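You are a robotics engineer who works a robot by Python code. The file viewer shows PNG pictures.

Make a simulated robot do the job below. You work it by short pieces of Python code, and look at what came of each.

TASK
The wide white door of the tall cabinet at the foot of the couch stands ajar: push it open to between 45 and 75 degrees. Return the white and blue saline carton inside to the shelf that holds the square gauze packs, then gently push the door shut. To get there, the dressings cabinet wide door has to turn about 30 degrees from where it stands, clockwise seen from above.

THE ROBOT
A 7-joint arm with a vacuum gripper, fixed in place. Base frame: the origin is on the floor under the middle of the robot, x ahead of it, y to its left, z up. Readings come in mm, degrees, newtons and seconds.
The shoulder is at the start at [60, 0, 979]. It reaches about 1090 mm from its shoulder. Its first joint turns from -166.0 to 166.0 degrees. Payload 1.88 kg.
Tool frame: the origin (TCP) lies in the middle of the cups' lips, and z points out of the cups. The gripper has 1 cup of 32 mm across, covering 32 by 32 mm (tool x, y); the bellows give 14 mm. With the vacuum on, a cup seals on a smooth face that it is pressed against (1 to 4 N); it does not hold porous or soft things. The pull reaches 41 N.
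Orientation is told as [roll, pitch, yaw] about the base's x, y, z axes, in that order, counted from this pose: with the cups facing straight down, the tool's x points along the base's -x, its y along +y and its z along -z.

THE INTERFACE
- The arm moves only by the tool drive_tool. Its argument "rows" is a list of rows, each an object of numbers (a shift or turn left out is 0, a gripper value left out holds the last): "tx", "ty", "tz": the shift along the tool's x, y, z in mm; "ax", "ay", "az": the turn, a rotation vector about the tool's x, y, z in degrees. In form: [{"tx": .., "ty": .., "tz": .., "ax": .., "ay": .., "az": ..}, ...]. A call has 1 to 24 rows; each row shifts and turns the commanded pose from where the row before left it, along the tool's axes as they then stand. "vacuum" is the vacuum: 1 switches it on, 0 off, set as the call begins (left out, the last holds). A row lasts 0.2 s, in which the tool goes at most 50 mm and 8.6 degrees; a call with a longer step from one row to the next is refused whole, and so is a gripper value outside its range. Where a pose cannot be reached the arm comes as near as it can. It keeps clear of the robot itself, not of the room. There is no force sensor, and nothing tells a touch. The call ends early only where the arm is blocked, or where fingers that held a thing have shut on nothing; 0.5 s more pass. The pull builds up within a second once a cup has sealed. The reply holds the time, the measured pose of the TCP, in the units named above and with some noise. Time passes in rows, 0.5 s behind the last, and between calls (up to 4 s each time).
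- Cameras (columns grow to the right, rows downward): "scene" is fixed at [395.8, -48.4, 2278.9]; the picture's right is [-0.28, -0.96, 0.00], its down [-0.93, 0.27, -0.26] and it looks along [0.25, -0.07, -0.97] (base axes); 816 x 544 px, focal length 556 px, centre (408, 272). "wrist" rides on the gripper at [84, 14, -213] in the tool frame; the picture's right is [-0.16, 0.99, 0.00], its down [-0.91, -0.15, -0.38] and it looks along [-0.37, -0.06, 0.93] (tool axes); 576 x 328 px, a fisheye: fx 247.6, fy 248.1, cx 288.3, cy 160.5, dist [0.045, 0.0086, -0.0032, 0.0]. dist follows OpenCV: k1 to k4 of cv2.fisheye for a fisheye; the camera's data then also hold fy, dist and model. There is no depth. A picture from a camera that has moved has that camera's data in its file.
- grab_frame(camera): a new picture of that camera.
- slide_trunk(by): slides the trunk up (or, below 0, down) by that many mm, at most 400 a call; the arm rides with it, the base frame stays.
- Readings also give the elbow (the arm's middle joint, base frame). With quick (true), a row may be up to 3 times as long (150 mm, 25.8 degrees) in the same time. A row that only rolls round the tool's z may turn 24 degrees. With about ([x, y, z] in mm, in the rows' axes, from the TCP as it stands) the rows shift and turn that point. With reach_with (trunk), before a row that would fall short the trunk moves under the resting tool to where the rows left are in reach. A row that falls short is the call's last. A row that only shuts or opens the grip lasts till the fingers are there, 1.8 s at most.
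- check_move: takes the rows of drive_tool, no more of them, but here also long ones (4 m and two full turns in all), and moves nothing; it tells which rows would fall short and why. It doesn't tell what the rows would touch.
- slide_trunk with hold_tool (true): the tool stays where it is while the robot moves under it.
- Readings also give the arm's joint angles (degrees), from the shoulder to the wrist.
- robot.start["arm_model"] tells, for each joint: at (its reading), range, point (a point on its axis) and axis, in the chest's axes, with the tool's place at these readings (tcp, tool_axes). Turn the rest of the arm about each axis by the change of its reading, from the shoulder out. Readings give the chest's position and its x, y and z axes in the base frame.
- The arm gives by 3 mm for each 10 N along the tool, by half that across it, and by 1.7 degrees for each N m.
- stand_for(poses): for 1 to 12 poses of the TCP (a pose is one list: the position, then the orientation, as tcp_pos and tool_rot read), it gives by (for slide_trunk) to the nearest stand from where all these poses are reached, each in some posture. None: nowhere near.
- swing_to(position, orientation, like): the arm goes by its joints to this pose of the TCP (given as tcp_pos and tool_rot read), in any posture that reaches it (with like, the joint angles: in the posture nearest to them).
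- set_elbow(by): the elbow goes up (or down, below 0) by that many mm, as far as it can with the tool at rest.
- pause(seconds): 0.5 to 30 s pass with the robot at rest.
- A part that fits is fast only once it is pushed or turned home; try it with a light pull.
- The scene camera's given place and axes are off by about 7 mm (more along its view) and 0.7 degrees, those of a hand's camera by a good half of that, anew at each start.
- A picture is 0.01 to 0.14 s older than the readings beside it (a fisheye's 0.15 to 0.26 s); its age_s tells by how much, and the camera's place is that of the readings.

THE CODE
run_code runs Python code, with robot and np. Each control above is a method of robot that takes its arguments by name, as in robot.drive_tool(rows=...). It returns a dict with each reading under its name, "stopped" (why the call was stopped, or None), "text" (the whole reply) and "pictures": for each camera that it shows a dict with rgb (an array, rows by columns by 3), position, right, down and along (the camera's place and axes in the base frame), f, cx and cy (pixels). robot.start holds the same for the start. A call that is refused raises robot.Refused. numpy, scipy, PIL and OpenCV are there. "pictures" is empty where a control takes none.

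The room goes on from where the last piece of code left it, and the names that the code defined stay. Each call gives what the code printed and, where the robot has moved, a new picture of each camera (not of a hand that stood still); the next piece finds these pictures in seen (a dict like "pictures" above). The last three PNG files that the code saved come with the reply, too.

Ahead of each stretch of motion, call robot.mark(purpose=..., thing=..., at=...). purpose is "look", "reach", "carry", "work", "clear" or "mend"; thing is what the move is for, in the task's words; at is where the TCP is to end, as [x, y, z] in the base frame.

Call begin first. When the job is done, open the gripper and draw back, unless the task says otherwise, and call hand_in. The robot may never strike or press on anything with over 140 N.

Request:
begin()

```text
The code runs in /workdir/runs/start0.
t: 0.0
tcp_pos: [357.5, 133.7, 1279.7]
tool_rot: [0.2, 0.0, -0.2]
joint angles: [-24.1, -2.2, -6.6, 72.3, -68.9, 158.2, -44.7]
elbow: [62.2, -0.6, 1379.5]
trunk travel left (down, up): [-422.0, 168.0]
chest position: [1.0, 1.0, 978.7]
chest axes: [[1.0, 0.0, 0.0], [0.0, 1.0, -0.0005], [0.0, 0.0005, 1.0]]
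at 0 s; pictures: scene, wrist
```

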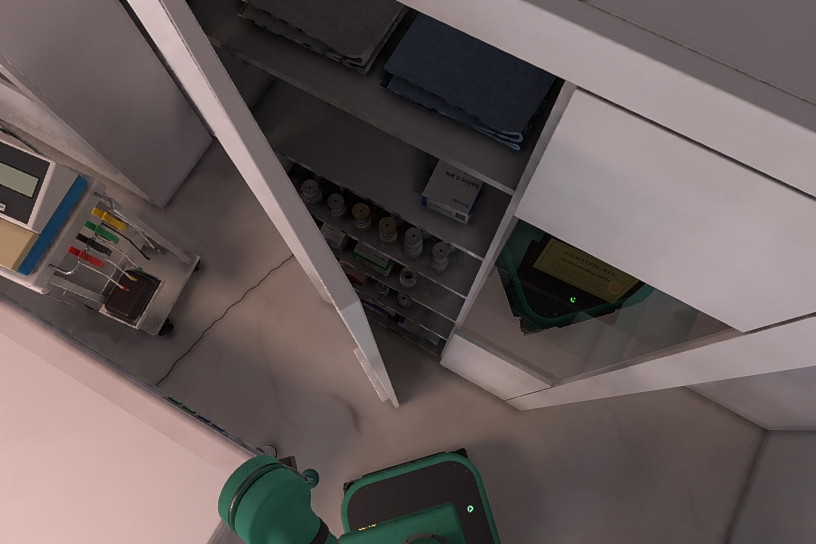

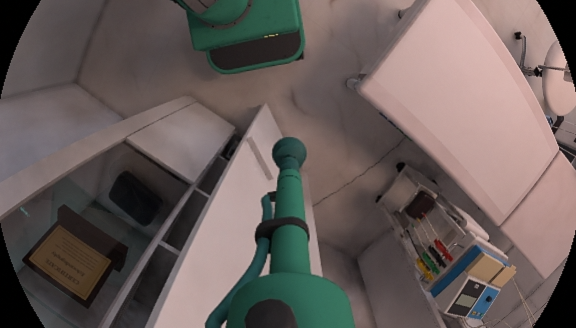

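```python
import cv2, json
from PIL import Image
st=robot.start
for k,v in st.items():
    if k!='pictures': print(k, v)
for c,p in st['pictures'].items():
    print(c,{k:v for k,v in p.items() if k!='rgb'})
def save(img,name,box=None,s=3,gamma=1.0):
    a=img
    if box: a=a[box[1]:box[3],box[0]:box[2]]
    a=(255*(a/255.)**gamma).astype(np.uint8)
    a=cv2.resize(a,None,fx=s,fy=s,interpolation=cv2.INTER_CUBIC)
    Image.fromarray(a).save(name)
S=st['pictures']['scene'];W=st['pictures']['wrist']
save(S['rgb'],'s.png',s=2,gamma=.6)
save(S['rgb'],'s2.png',box=(260,120,540,420),s=4,gamma=.5)
save(W['rgb'],'w.png',s=3,gamma=.6)
```

```text
stopped None
text t: 0.0
tcp_pos: [357.5, 133.7, 1279.7]
tool_rot: [0.2, 0.0, -0.2]
joint angles: [-24.1, -2.2, -6.6, 72.3, -68.9, 158.2, -44.7]
elbow: [62.2, -0.6, 1379.5]
trunk travel left (down, up): [-422.0, 168.0]
chest position: [1.0, 1.0, 978.7]
chest axes: [[1.0, 0.0, 0.0], [0.0, 1.0, -0.0005], [0.0, 0.0005, 1.0]]
t 0.0
tcp_pos [357.5, 133.7, 1279.7]
tool_rot [0.2, 0.0, -0.2]
joint angles [-24.1, -2.2, -6.6, 72.3, -68.9, 158.2, -44.7]
elbow [62.2, -0.6, 1379.5]
trunk travel left (down, up) [-422.0, 168.0]
chest position [1.0, 1.0, 978.7]
chest axes [[1.0, 0.0, 0.0], [0.0, 1.0, -0.0005], [0.0, 0.0005, 1.0]]
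arm_model {'at': [-24.14, -2.21, -6.61, 72.26, -68.89, 158.22, -44.74], 'range': [[-164.0, 164.0], [-84.0, 118.0], [-26.0, 95.0], [2.0, 147.0], [-164.0, 164.0], [-164.0, 164.0], [-172.0, 172.0]], 'point': [[60.0, -0.4, -172.4], [60.0, -0.5, 0.6], [53.0, -3.7, 198.7], [60.9, -0.3, 400.7], [144.7, 37.2, 490.8], [357.0, 132.3, 607.1], [357.1, 132.4, 537.1]], 'axis': [[0.0, 0.0005, -1.0], [-0.409, 0.9125, 0.0005], [-0.409, 0.9125, 0.0005], [-0.409, 0.9125, 0.0005], [0.8163, 0.3656, 0.4473], [0.6103, 0.6156, -0.4986], [0.0005, 0.002, -1.0]], 'slides': [False, False, False, False, False, False, False], 'tcp': [357.2, 132.9, 301.1], 'tool_axes': [[-1.0, 0.0009, -0.0005], [0.0009, 1.0, 0.002], [0.0005, 0.002, -1.0]]}
scene {'position': array([ 395.8,  -48.4, 2278.9]), 'right': array([-0.2828, -0.9592,  0.    ]), 'down': array([-0.9264,  0.2731, -0.2592]), 'along': array([ 0.2487, -0.0733, -0.9658]), 'f': 555.9, 'cx': 408.0, 'cy': 272.0, 'age_s': 0.064}
wrist {'position': array([ 273.9,  147.1, 1492.2]), 'right': array([1.663e-01, 9.861e-01, 8.000e-04]), 'down': array([ 0.9143, -0.1544,  0.3744]), 'along': array([ 0.3693, -0.0616, -0.9272]), 'f': 247.6, 'cx': 288.3, 'cy': 160.5, 'fy': 248.1, 'dist': array([ 0.045 ,  0.0086, -0.0032,  0.    ]), 'model': 'fisheye', 'age_s': 0.178}
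at 0 s; pictures: s.png, s2.png, w.png
```

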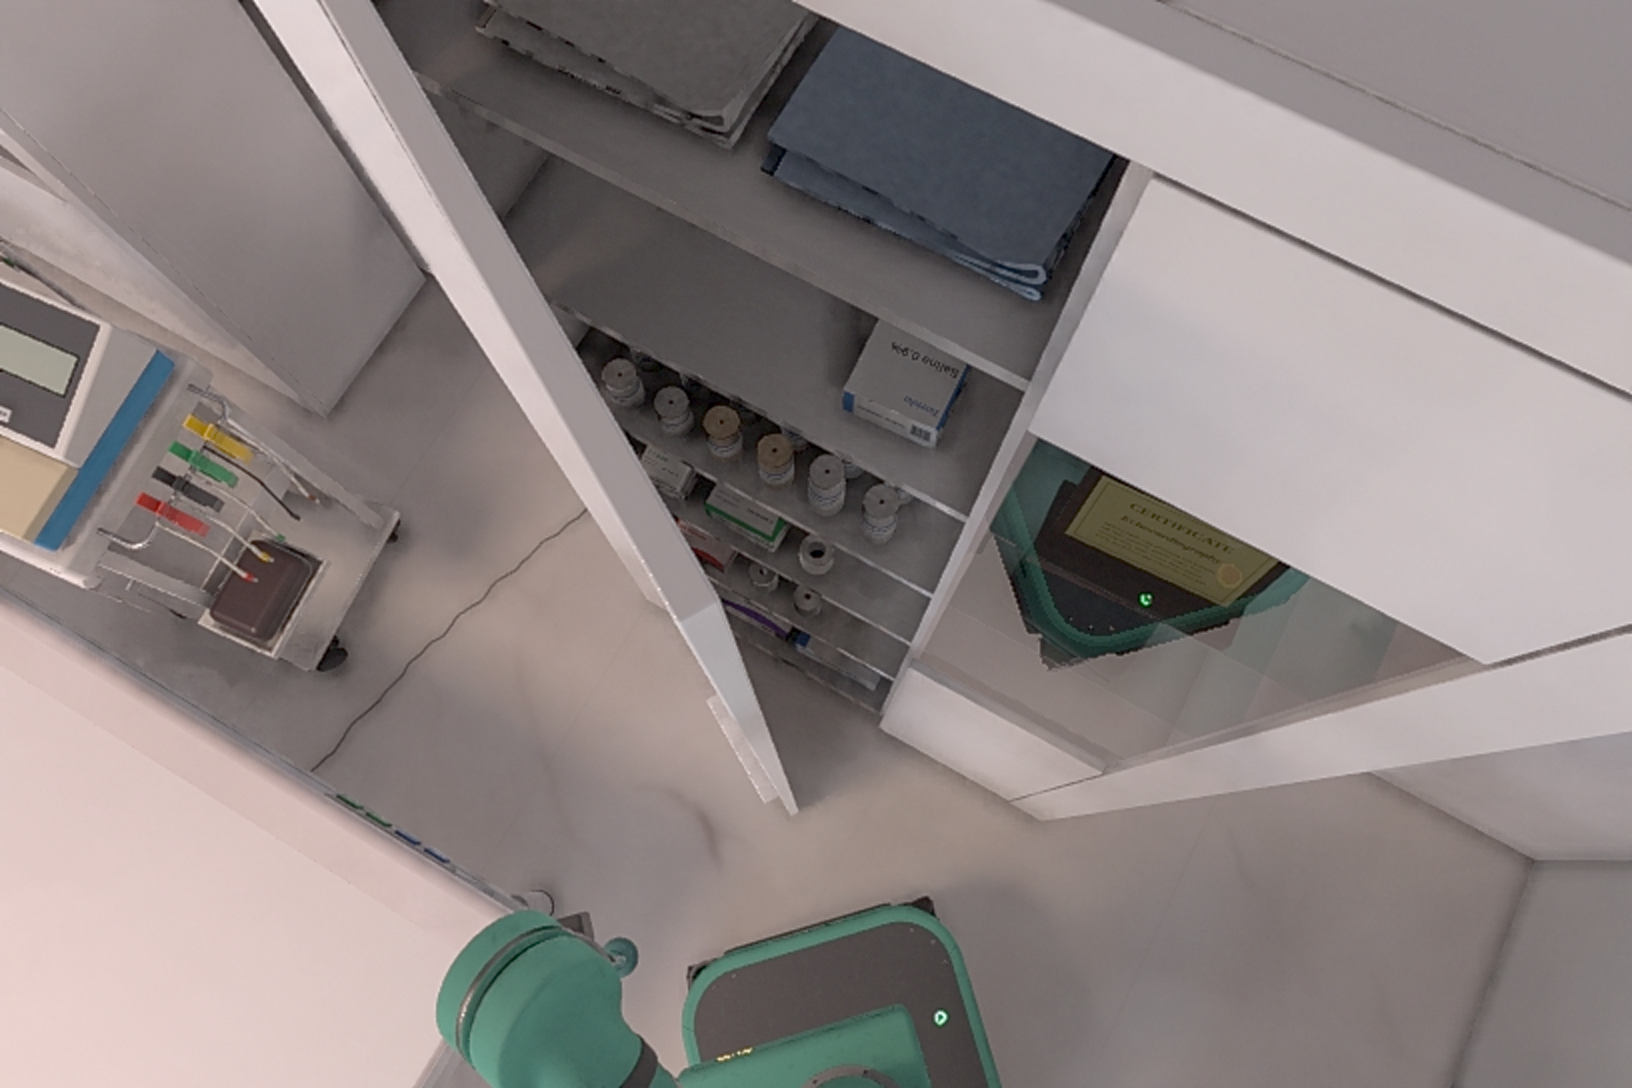

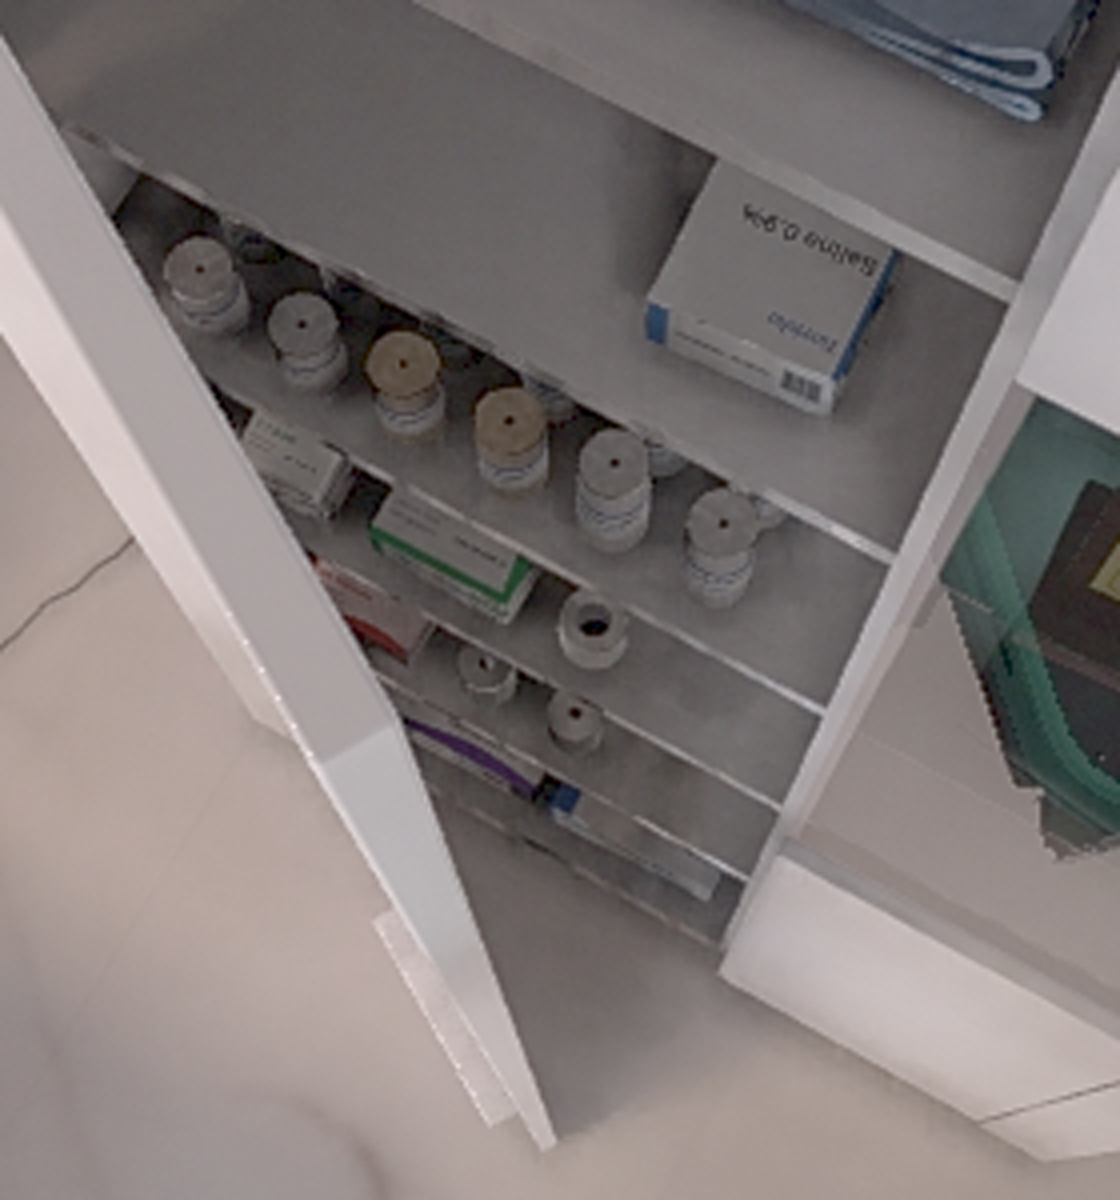

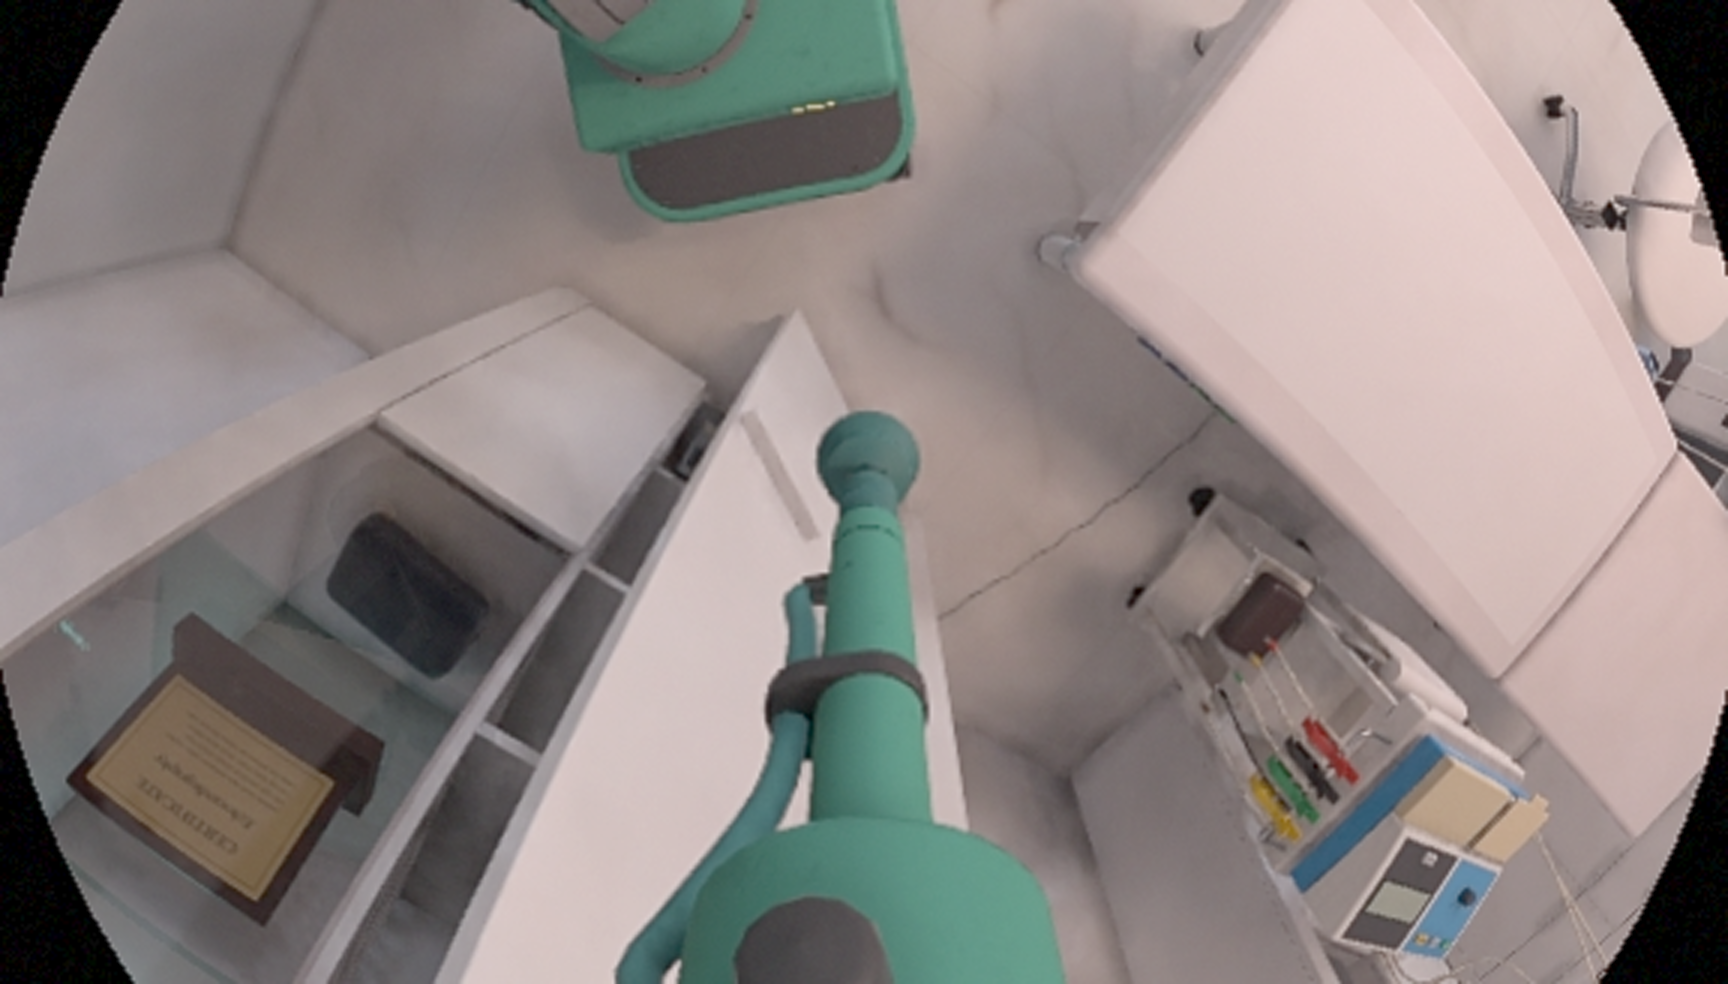

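```python
def ray(P,u,v):
    if P.get('model')=='fisheye':
        K=np.array([[P['f'],0,P['cx']],[0,P['fy'],P['cy']],[0,0,1]])
        x=(u-P['cx'])/P['f'];y=(v-P['cy'])/P['fy'];td=np.hypot(x,y);k=P['dist'];t=td
        for i in range(20):
            t=t-(t*(1+k[0]*t**2+k[1]*t**4+k[2]*t**6+k[3]*t**8)-td)/(1+3*k[0]*t**2+5*k[1]*t**4+7*k[2]*t**6)
        d=np.array([np.sin(t)*x/max(td,1e-9),np.sin(t)*y/max(td,1e-9),np.cos(t)])
    else:
        d=np.array([(u-P['cx'])/P['f'],(v-P['cy'])/P['f'],1])
    d=d[0]*np.array(P['right'])+d[1]*np.array(P['down'])+d[2]*np.array(P['along'])
    return np.array(P['position'],float),d/np.linalg.norm(d)
def proj(P,X):
    X=np.atleast_2d(X)-P['position']
    x=X@P['right'];y=X@P['down'];z=X@P['along']
    if P.get('model')=='fisheye':
        r=np.hypot(x,y)+1e-9;t=np.arctan2(r,z);k=P['dist']
        td=t*(1+k[0]*t**2+k[1]*t**4+k[2]*t**6)
        return np.c_[P['cx']+P['f']*td*x/r,P['cy']+P['fy']*td*y/r]
    return np.c_[P['cx']+P['f']*x/z,P['cy']+P['f']*y/z]
def atz(P,u,v,z):
    o,d=ray(P,u,v);return o+d*(z-o[2])/d[2]
def tri(*rs):
    A=np.zeros((3,3));b=np.zeros(3)
    for o,d in rs:
        M=np.eye(3)-np.outer(d,d);A+=M;b+=M@o
    X=np.linalg.solve(A,b)
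    return X,[round(float(np.linalg.norm(np.cross(X-o,d))),1) for o,d in rs]
np.set_printoptions(precision=1,suppress=True)
def up(x,s): return (x+.5)/s-.5
pairs={'doorbot':((795,812),(799,310)),'cabR':((1042,820),(565,287)),'a':((882,727),(705,381)),'b':((1012,799),(588,305)),'c':((1103,772),(378,418)),'d':((912,667),(580,551)),'wallcorner':((1535,860),(228,247)),'leftcab':((328,416),(1180,685)),'lc2':((428,275),(1070,772)),'wheel':((333,655),(1202,500))}
for k,(a,b) in pairs.items():
    print(k,*tri(ray(S,up(a[0],2),up(a[1],2)),ray(W,up(b[0],3),up(b[1],3))), atz(S,up(a[0],2),up(a[1],2),0), atz(W,up(b[0],3),up(b[1],3),0))
def avg(cam,n=6):
    L=[robot.grab_frame(camera=cam)['pictures'][cam] for i in range(n)]
    P=dict(L[-1]);P['rgb']=np.mean([p['rgb'] for p in L],0)
    for k in ['position','right','down','along']: P[k]=np.mean([p[k] for p in L],0)
    return P
S0=avg('scene');W0=avg('wrist')
save(S0['rgb'],'s2.png',box=(300,200,480,380),s=7,gamma=.5)
save(S0['rgb'],'s3.png',box=(390,130,530,280),s=8,gamma=.5)
print(proj(S,[357.5,133.7,1279.7])*2,proj(W,[357.5,133.7,1279.7])*3)
```

```text
doorbot [467.7 -21.3  40.9] [5.0, 5.0] [465.1 -24.1   0. ] [477.1 -22.7   0. ]
cabR [ 321.1 -478.7   50.8] [8.4, 8.4] [ 311.2 -491.3    0. ] [ 331.  -497.8    0. ]
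a [ 575.  -234.9   47. ] [2.7, 2.7] [ 576.5 -240.5    0. ] [ 587.  -245.8    0. ]
b [ 371.4 -436.2   54.9] [4.2, 4.2] [ 366.7 -447.3    0. ] [ 379.2 -456.9    0. ]
c [ 381.2 -435.2  782.2] [5.9, 5.9] [ 365.1 -640.2    0. ] [  511.  -1072.2     0. ]
d [ 583.8 -235.6  777.1] [4.1, 4.1] [ 676.2 -336.3    0. ] [ 927.4 -646.4    0. ]
wallcorner [  -21.7 -1399.4    -4.6] [15.0, 15.0] [  -36.  -1398.4     0. ] [   -5.5 -1391.6     0. ]
leftcab [1540.   731.4   43.5] [23.0, 23.0] [1564.7  722.5    0. ] [1577.2  773.5    0. ]
lc2 [1878.   467.6  -58.5] [9.3, 9.3] [1839.6  445.4    0. ] [1819.6  464.6    0. ]
wheel [1032.3  800.2   19.4] [3.2, 3.2] [1038.4  804.2    0. ] [1041.8  812.1    0. ]
[[622.7 950.2]] [[866.6 478.1]]
at 0 s; pictures: s2.png, s3.png
```

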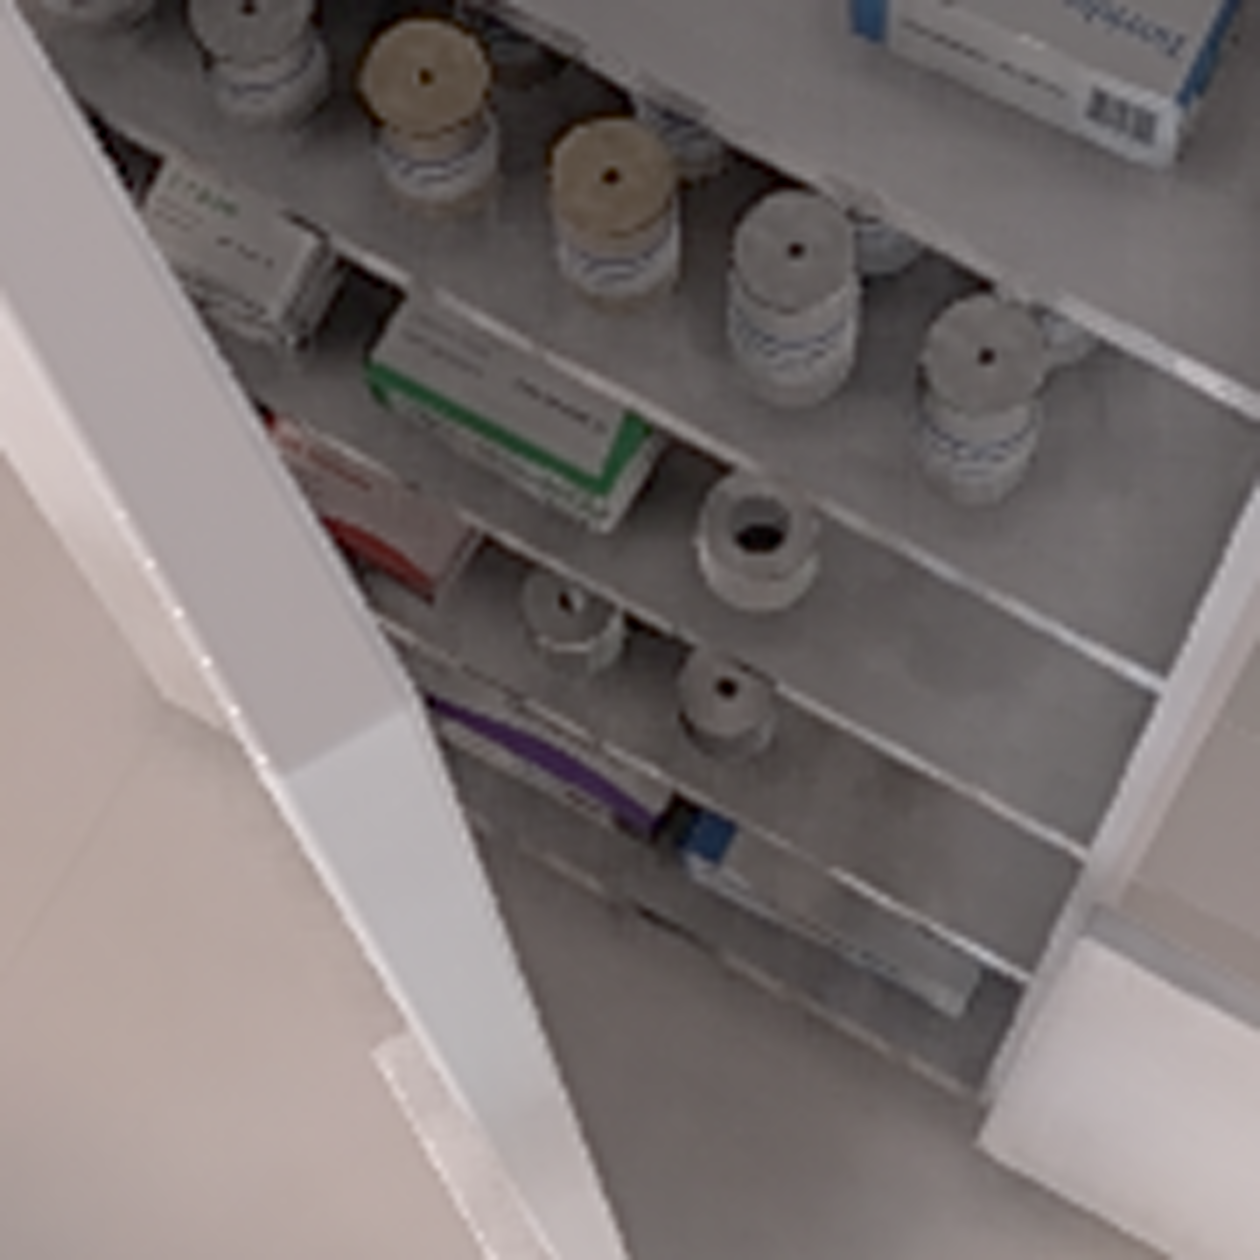

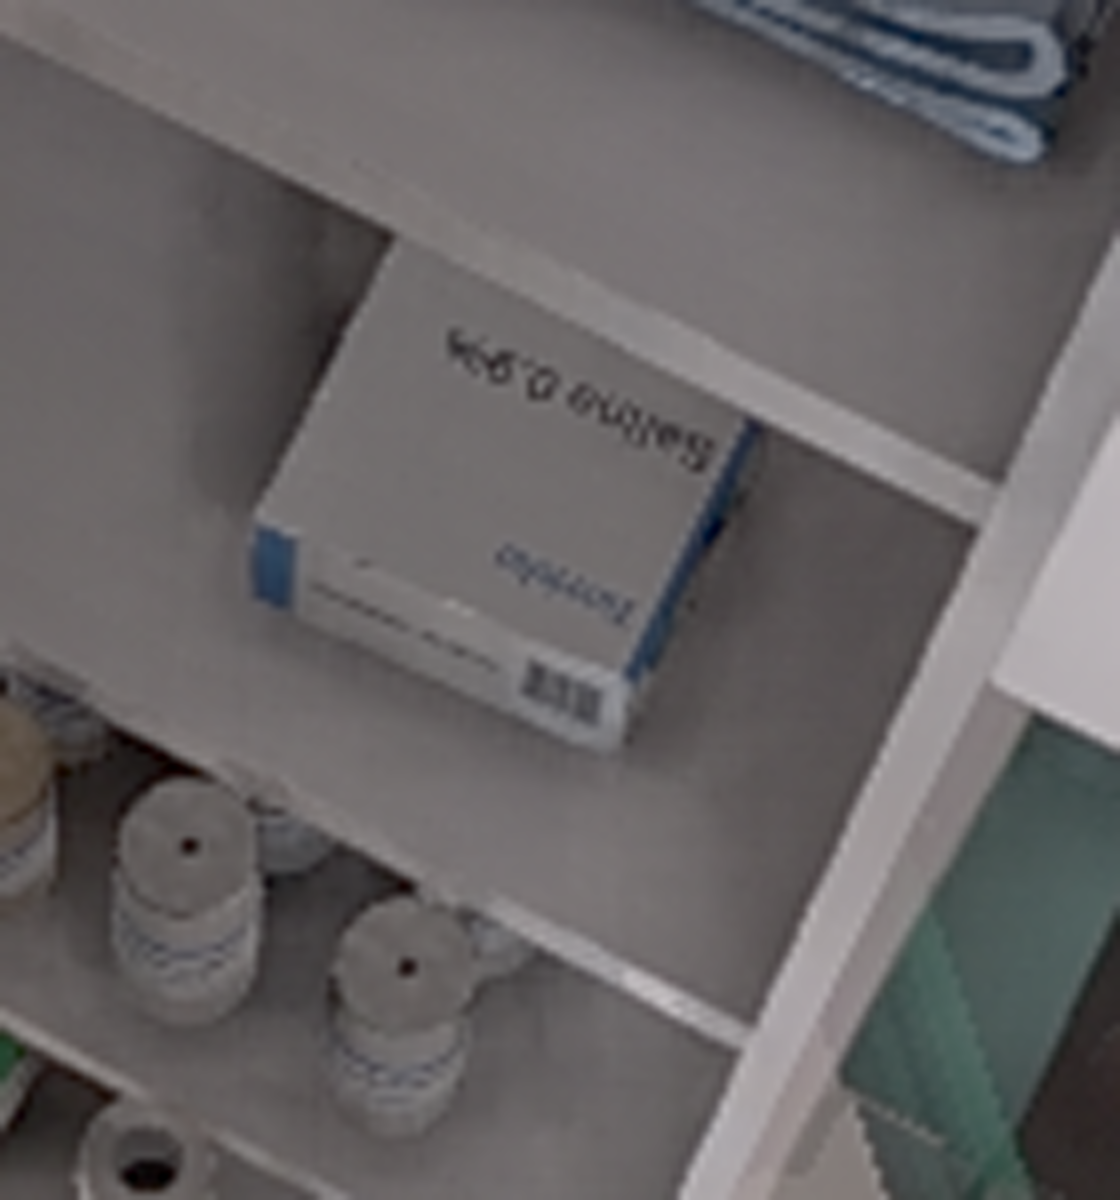

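```python
def s2(x,y): return ray(S,up(x,2),up(y,2))
def w3(x,y): return ray(W,up(x,3),up(y,3))
def hz(r,z): o,d=r;return o+d*(z-o[2])/d[2]
def ang(a,b,f=s2):
    d=hz(f(*b),0)-hz(f(*a),0);return np.degrees(np.arctan2(d[1],d[0]))
print('angles',ang((1028,383),(415,72)),ang((965,518),(555,303)),ang((1488,664),(1029,428)),ang((1630,396),(1156,177)),ang((1630,266),(1060,0)),ang((1125,160),(795,0)))
print('door top',ang((720,603),(325,0)),ang((680,622),(256,0)),ang((720,603),(372,0)))
save(S0['rgb'],'s2.png',box=(110,0,410,330),s=4,gamma=.8)
save(S0['rgb'],'s3.png',box=(300,260,500,430),s=6,gamma=.8)
save(W0['rgb'],'w.png',box=(90,90,350,328),s=5,gamma=.7)
```

```text
angles 44.24875920740345 44.45666721186788 44.19236775918689 44.864037191155546 43.6988030787289 43.618612957903444
door top 17.162690249559706 18.663032017357537 14.019835588223454
at 0 s; pictures: s2.png, s3.png, w.png
```

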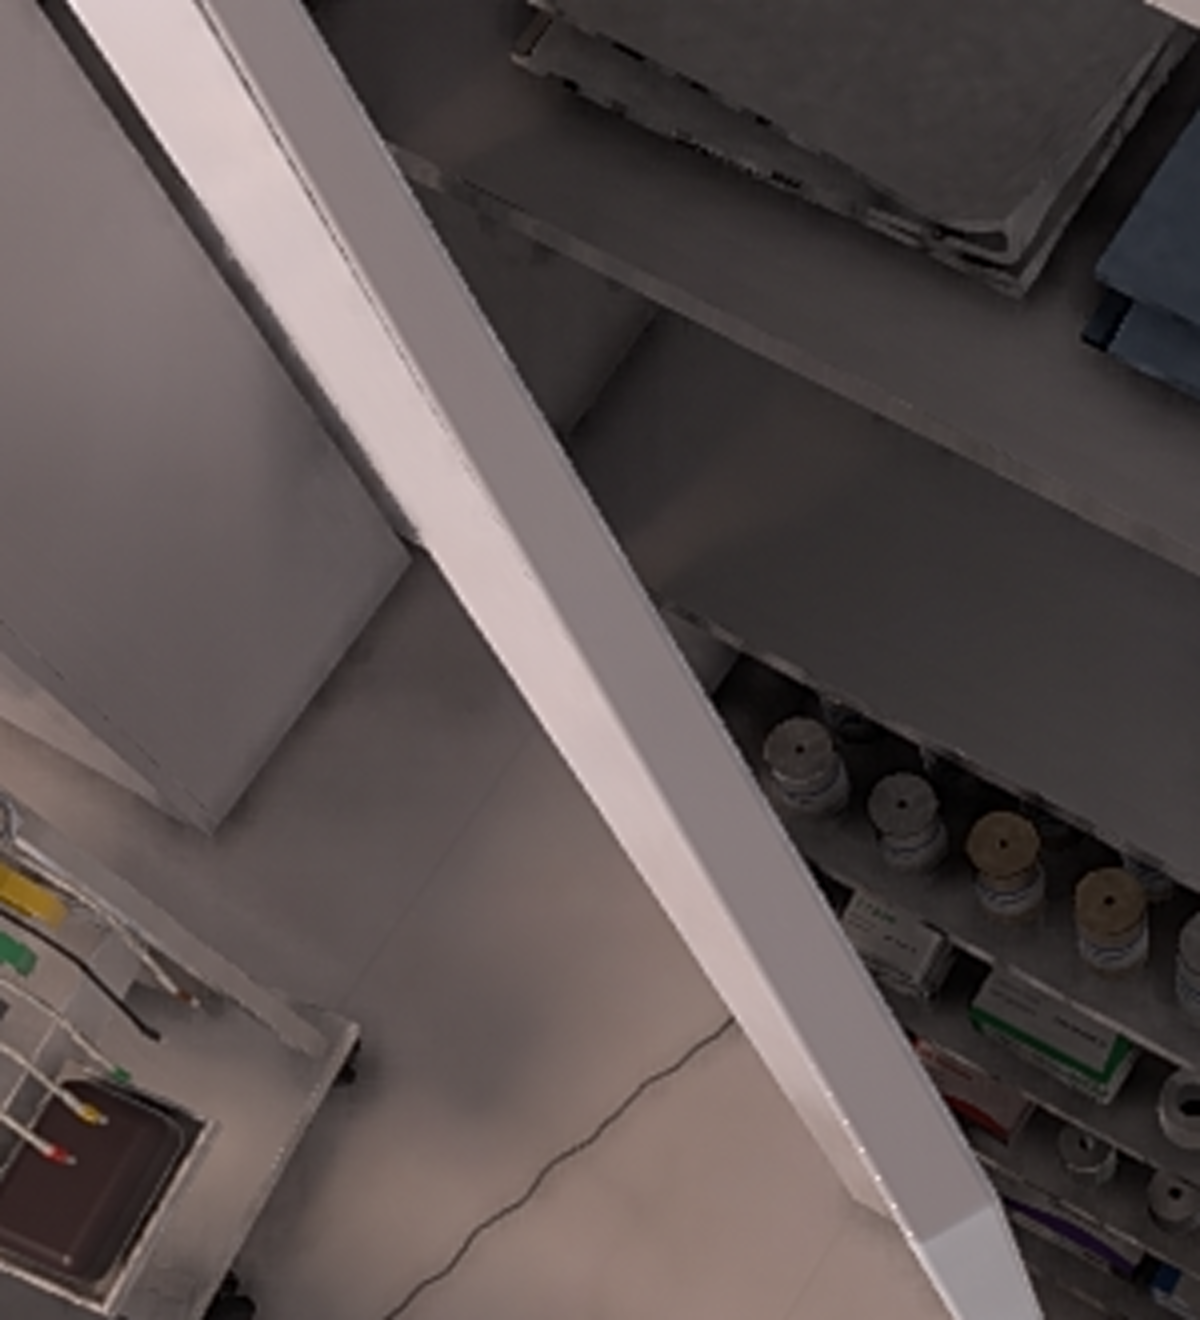

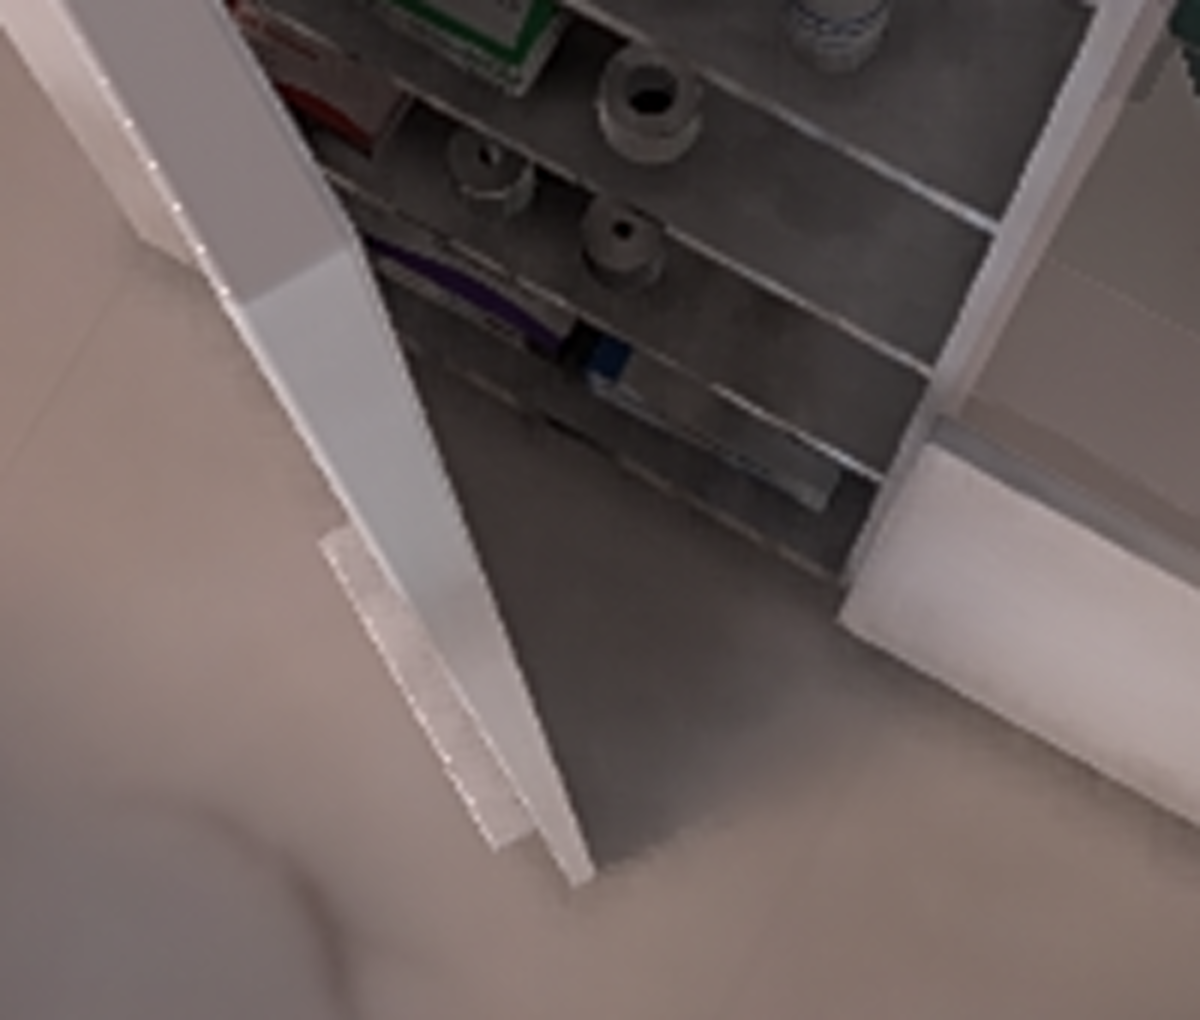

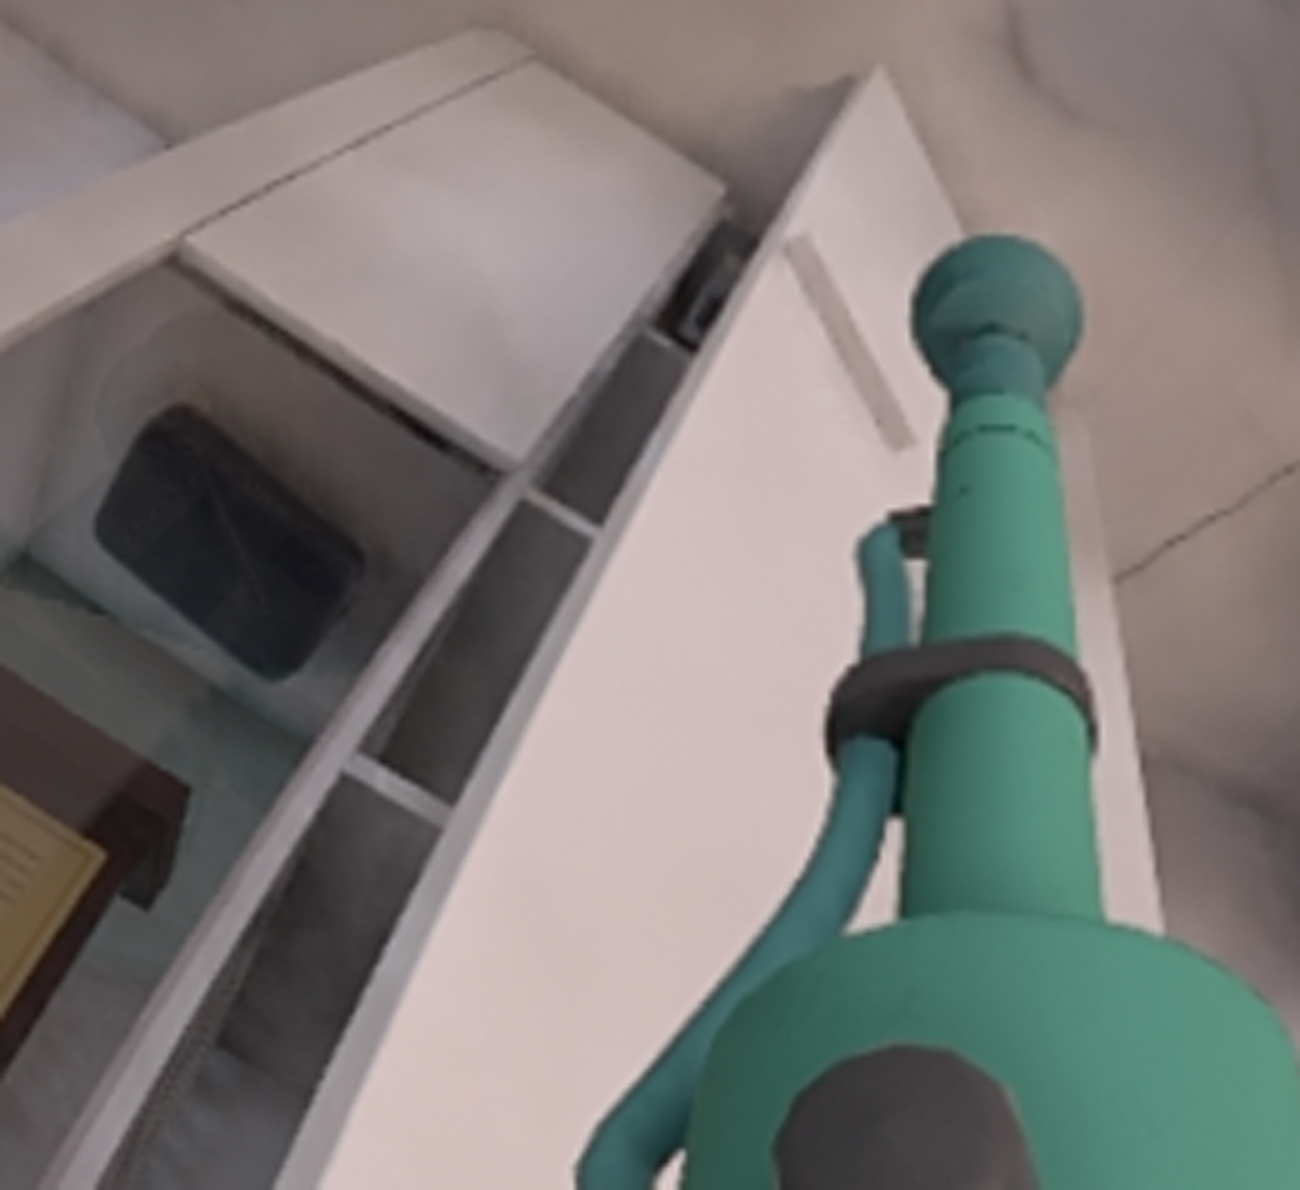

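```python
def crop(P,box,s): return lambda x,y: ray(P,box[0]+up(x,s),box[1]+up(y,s))
A=crop(S0,(110,0),4);B=crop(S0,(300,260),6);C=crop(W0,(90,90),5);D=crop(S0,(390,130),8);E=crop(S0,(300,200),7)
th=np.radians(44.3);U=np.array([np.cos(th),np.sin(th),0]);N=np.array([np.sin(th),-np.cos(th),0]);Z=np.array([0,0,1.])
O=np.array([580,-235,0.])
def cab(X): X=np.array(X)-O;return np.array([X@U,X@N,X@Z]).T
def base(u,w,z): return O+u*U+w*N+z*Z
def atw(r,w): o,d=r;return o+d*(w-(o-O)@N)/(d@N)
def T(n,*rs):
    X,e=tri(*rs);print(n,X,'cab',cab(X),e);return X
T('doorbot out',B(575,888),C(880,62))
T('handle near',B(497,851),C(808,234))
T('handle far',B(320,542),C(918,440))
T('cab left bottom',B(137,236),C(1086,418))
T('a',B(837,621),C(728,188))
T('d',B(930,443),C(514,464))
T('sh sal',D(750,1030),C(352,755))
T('sh3',B(998,222),C(530,488))
T('sh4',B(932,368),C(648,324))
print()
T('sh3?',B(998,222),C(352,755))
T('sh4?',B(932,368),C(530,488))
T('sh5?',B(885,474),C(648,324))
for w in (18,25,35):
  print(w)
  for n,r in [('top',s2(1125,160)),('towel',D(998,487)),('towel under',D(978,528)),('sal',D(752,1030)),('sal under',D(742,1050)),('s3',B(998,222)),('s4',B(932,368)),('s5',B(885,474)),('s6',B(838,582))]:
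    print(n,cab(atw(r,w)))
  for r in (C(352,755),C(530,488),C(648,324)): print(cab(atw(r,w)))
```

```text
doorbot out [459.1 -15.5  80.5] cab [  66.7 -241.5   80.5] [1.3, 1.3]
handle near [463.1   1.9 776. ] cab [  81.8 -251.2  776. ] [0.2, 0.2]
handle far [617.2  41.  761.5] cab [ 219.4 -171.6  761.5] [1.7, 1.7]
cab left bottom [965.3 153.6  27.3] cab [547.2  -9.   27.3] [0.5, 0.5]
a [ 575.7 -227.7   64. ] cab [ 2.  -8.3 64. ] [2.1, 2.1]
d [ 581.8 -234.   778.6] cab [  1.9   0.5 778.6] [1.1, 1.1]
sh sal [ 721.1 -352.   914.1] cab [ 19.2 182.3 914.1] [8.1, 8.1]
sh3 [ 702.7 -333.8  570.1] cab [ 18.8 156.4 570.1] [6.0, 6.0]
sh4 [ 697.8 -328.1  173.4] cab [ 19.2 148.9 173.4] [4.0, 4.0]

sh3? [ 623.5 -253.6 1032.8] cab [  18.2   43.7 1032.8] [0.5, 0.5]
sh4? [ 620.5 -250.8  736.2] cab [ 17.9  39.6 736.2] [1.3, 1.3]
sh5? [ 620.2 -250.3  399.5] cab [ 18.1  39.1 399.5] [2.8, 2.8]
18
top [  19.1   18.  1903.1]
towel [  17.    18.  1692.5]
towel under [  17.1   18.  1677.4]
sal [  16.2   18.  1421. ]
sal under [  16.4   18.  1406.4]
s3 [  16.1   18.  1137.2]
s4 [ 15.3  18.  845.8]
s5 [ 14.1  18.  529.1]
s6 [11.7 18.  33.8]
[  20.1   18.  1055.1]
[ 20.4  18.  767.4]
[ 21.9  18.  443.9]
25
top [  19.6   25.  1893.7]
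towel [  17.5   25.  1677.8]
towel under [  17.6   25.  1662.4]
sal [  16.7   25.  1399.6]
sal under [  16.8   25.  1384.6]
s3 [  16.5   25.  1108.7]
s4 [ 15.8  25.  810. ]
s5 [ 14.5  25.  485.4]
s6 [ 12.   25.  -22.3]
[  19.7   25.  1049. ]
[ 20.   25.  757.4]
[ 21.6  25.  429.4]
35
top [  20.4   35.  1880.3]
towel [  18.1   35.  1656.9]
towel under [  18.3   35.  1640.9]
sal [  17.3   35.  1369. ]
sal under [  17.5   35.  1353.4]
s3 [  17.1   35.  1068. ]
s4 [ 16.4  35.  758.9]
s5 [ 15.1  35.  423. ]
s6 [  12.5   35.  -102.4]
[  19.2   35.  1040.4]
[ 19.5  35.  743. ]
[ 21.1  35.  408.6]
at 0 s; pictures: none, as the robot has not moved
```

```python
bl=hz(D(252,595),1350);br=hz(D(615,757),1350)
print(cab(bl),cab(br),np.linalg.norm(bl-br))
tl=atw(D(256,518),cab(bl)[1]);tr=atw(D(630,682),cab(br)[1]);print(cab(tl),cab(tr))
zt=(tl[2]+tr[2])/2
print(cab(hz(D(398,235),zt)),cab(hz(D(755,420),zt)))
print('left wall at saline shelf',cab(hz(A(655,310),1350)),cab(hz(A(565,435),1350)))
print('gauze',cab(hz(E(298,350),733)),cab(hz(E(210,305),733)),cab(hz(E(345,270),733)))
print('green',cab(hz(E(610,533),733)),cab(hz(E(378,412),733)),cab(hz(E(668,440),733)))
print('tape',cab(hz(E(760,560),733)),cab(hz(E(815,585),733)))
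print('rolls',cab(hz(E(975,455),1040)),cab(hz(E(795,350),1040)))
print('door top',[hz(B(243,305),z) for z in (1850,1900,1950)],[hz(B(360,245),z) for z in (1850,1900,1950)])
print('couch',tri(s2(497,912),w3(1075,265)))
save(S0['rgb'],'s2.png',box=(310,205,410,305),s=12,gamma=.5)
```

```text
[ 161.7   76.7 1350. ] [  73.    82.4 1350. ] 88.85347399640504
[ 161.9   76.7 1393.5] [  74.5   82.4 1394.4]
[ 166.9  149.8 1393.9] [  79.   149.  1393.9]
left wall at saline shelf [ 533.2  165.7 1350. ] [ 533.6   88.6 1350. ]
gauze [401.7  65.  733. ] [443.9  63.9 733. ] [402.7 104.7 733. ]
green [249.4  60.2 733. ] [359.   58.2 733. ] [248.3 106.4 733. ]
tape [190.1  80.4 733. ] [165.3  82.2 733. ]
rolls [ 107.5   78.4 1040. ] [ 177.2   81.  1040. ]
door top [array([ 491.4,  -21. , 1850. ]), array([ 480.2,  -24.2, 1900. ]), array([ 469.1,  -27.4, 1950. ])] [array([ 494.8,  -37.8, 1850. ]), array([ 483.3,  -39. , 1900. ]), array([ 471.7,  -40.3, 1950. ])]
couch (array([439.2, 493.2, 263.4]), [18.6, 18.6])
at 0 s; pictures: s2.png
```

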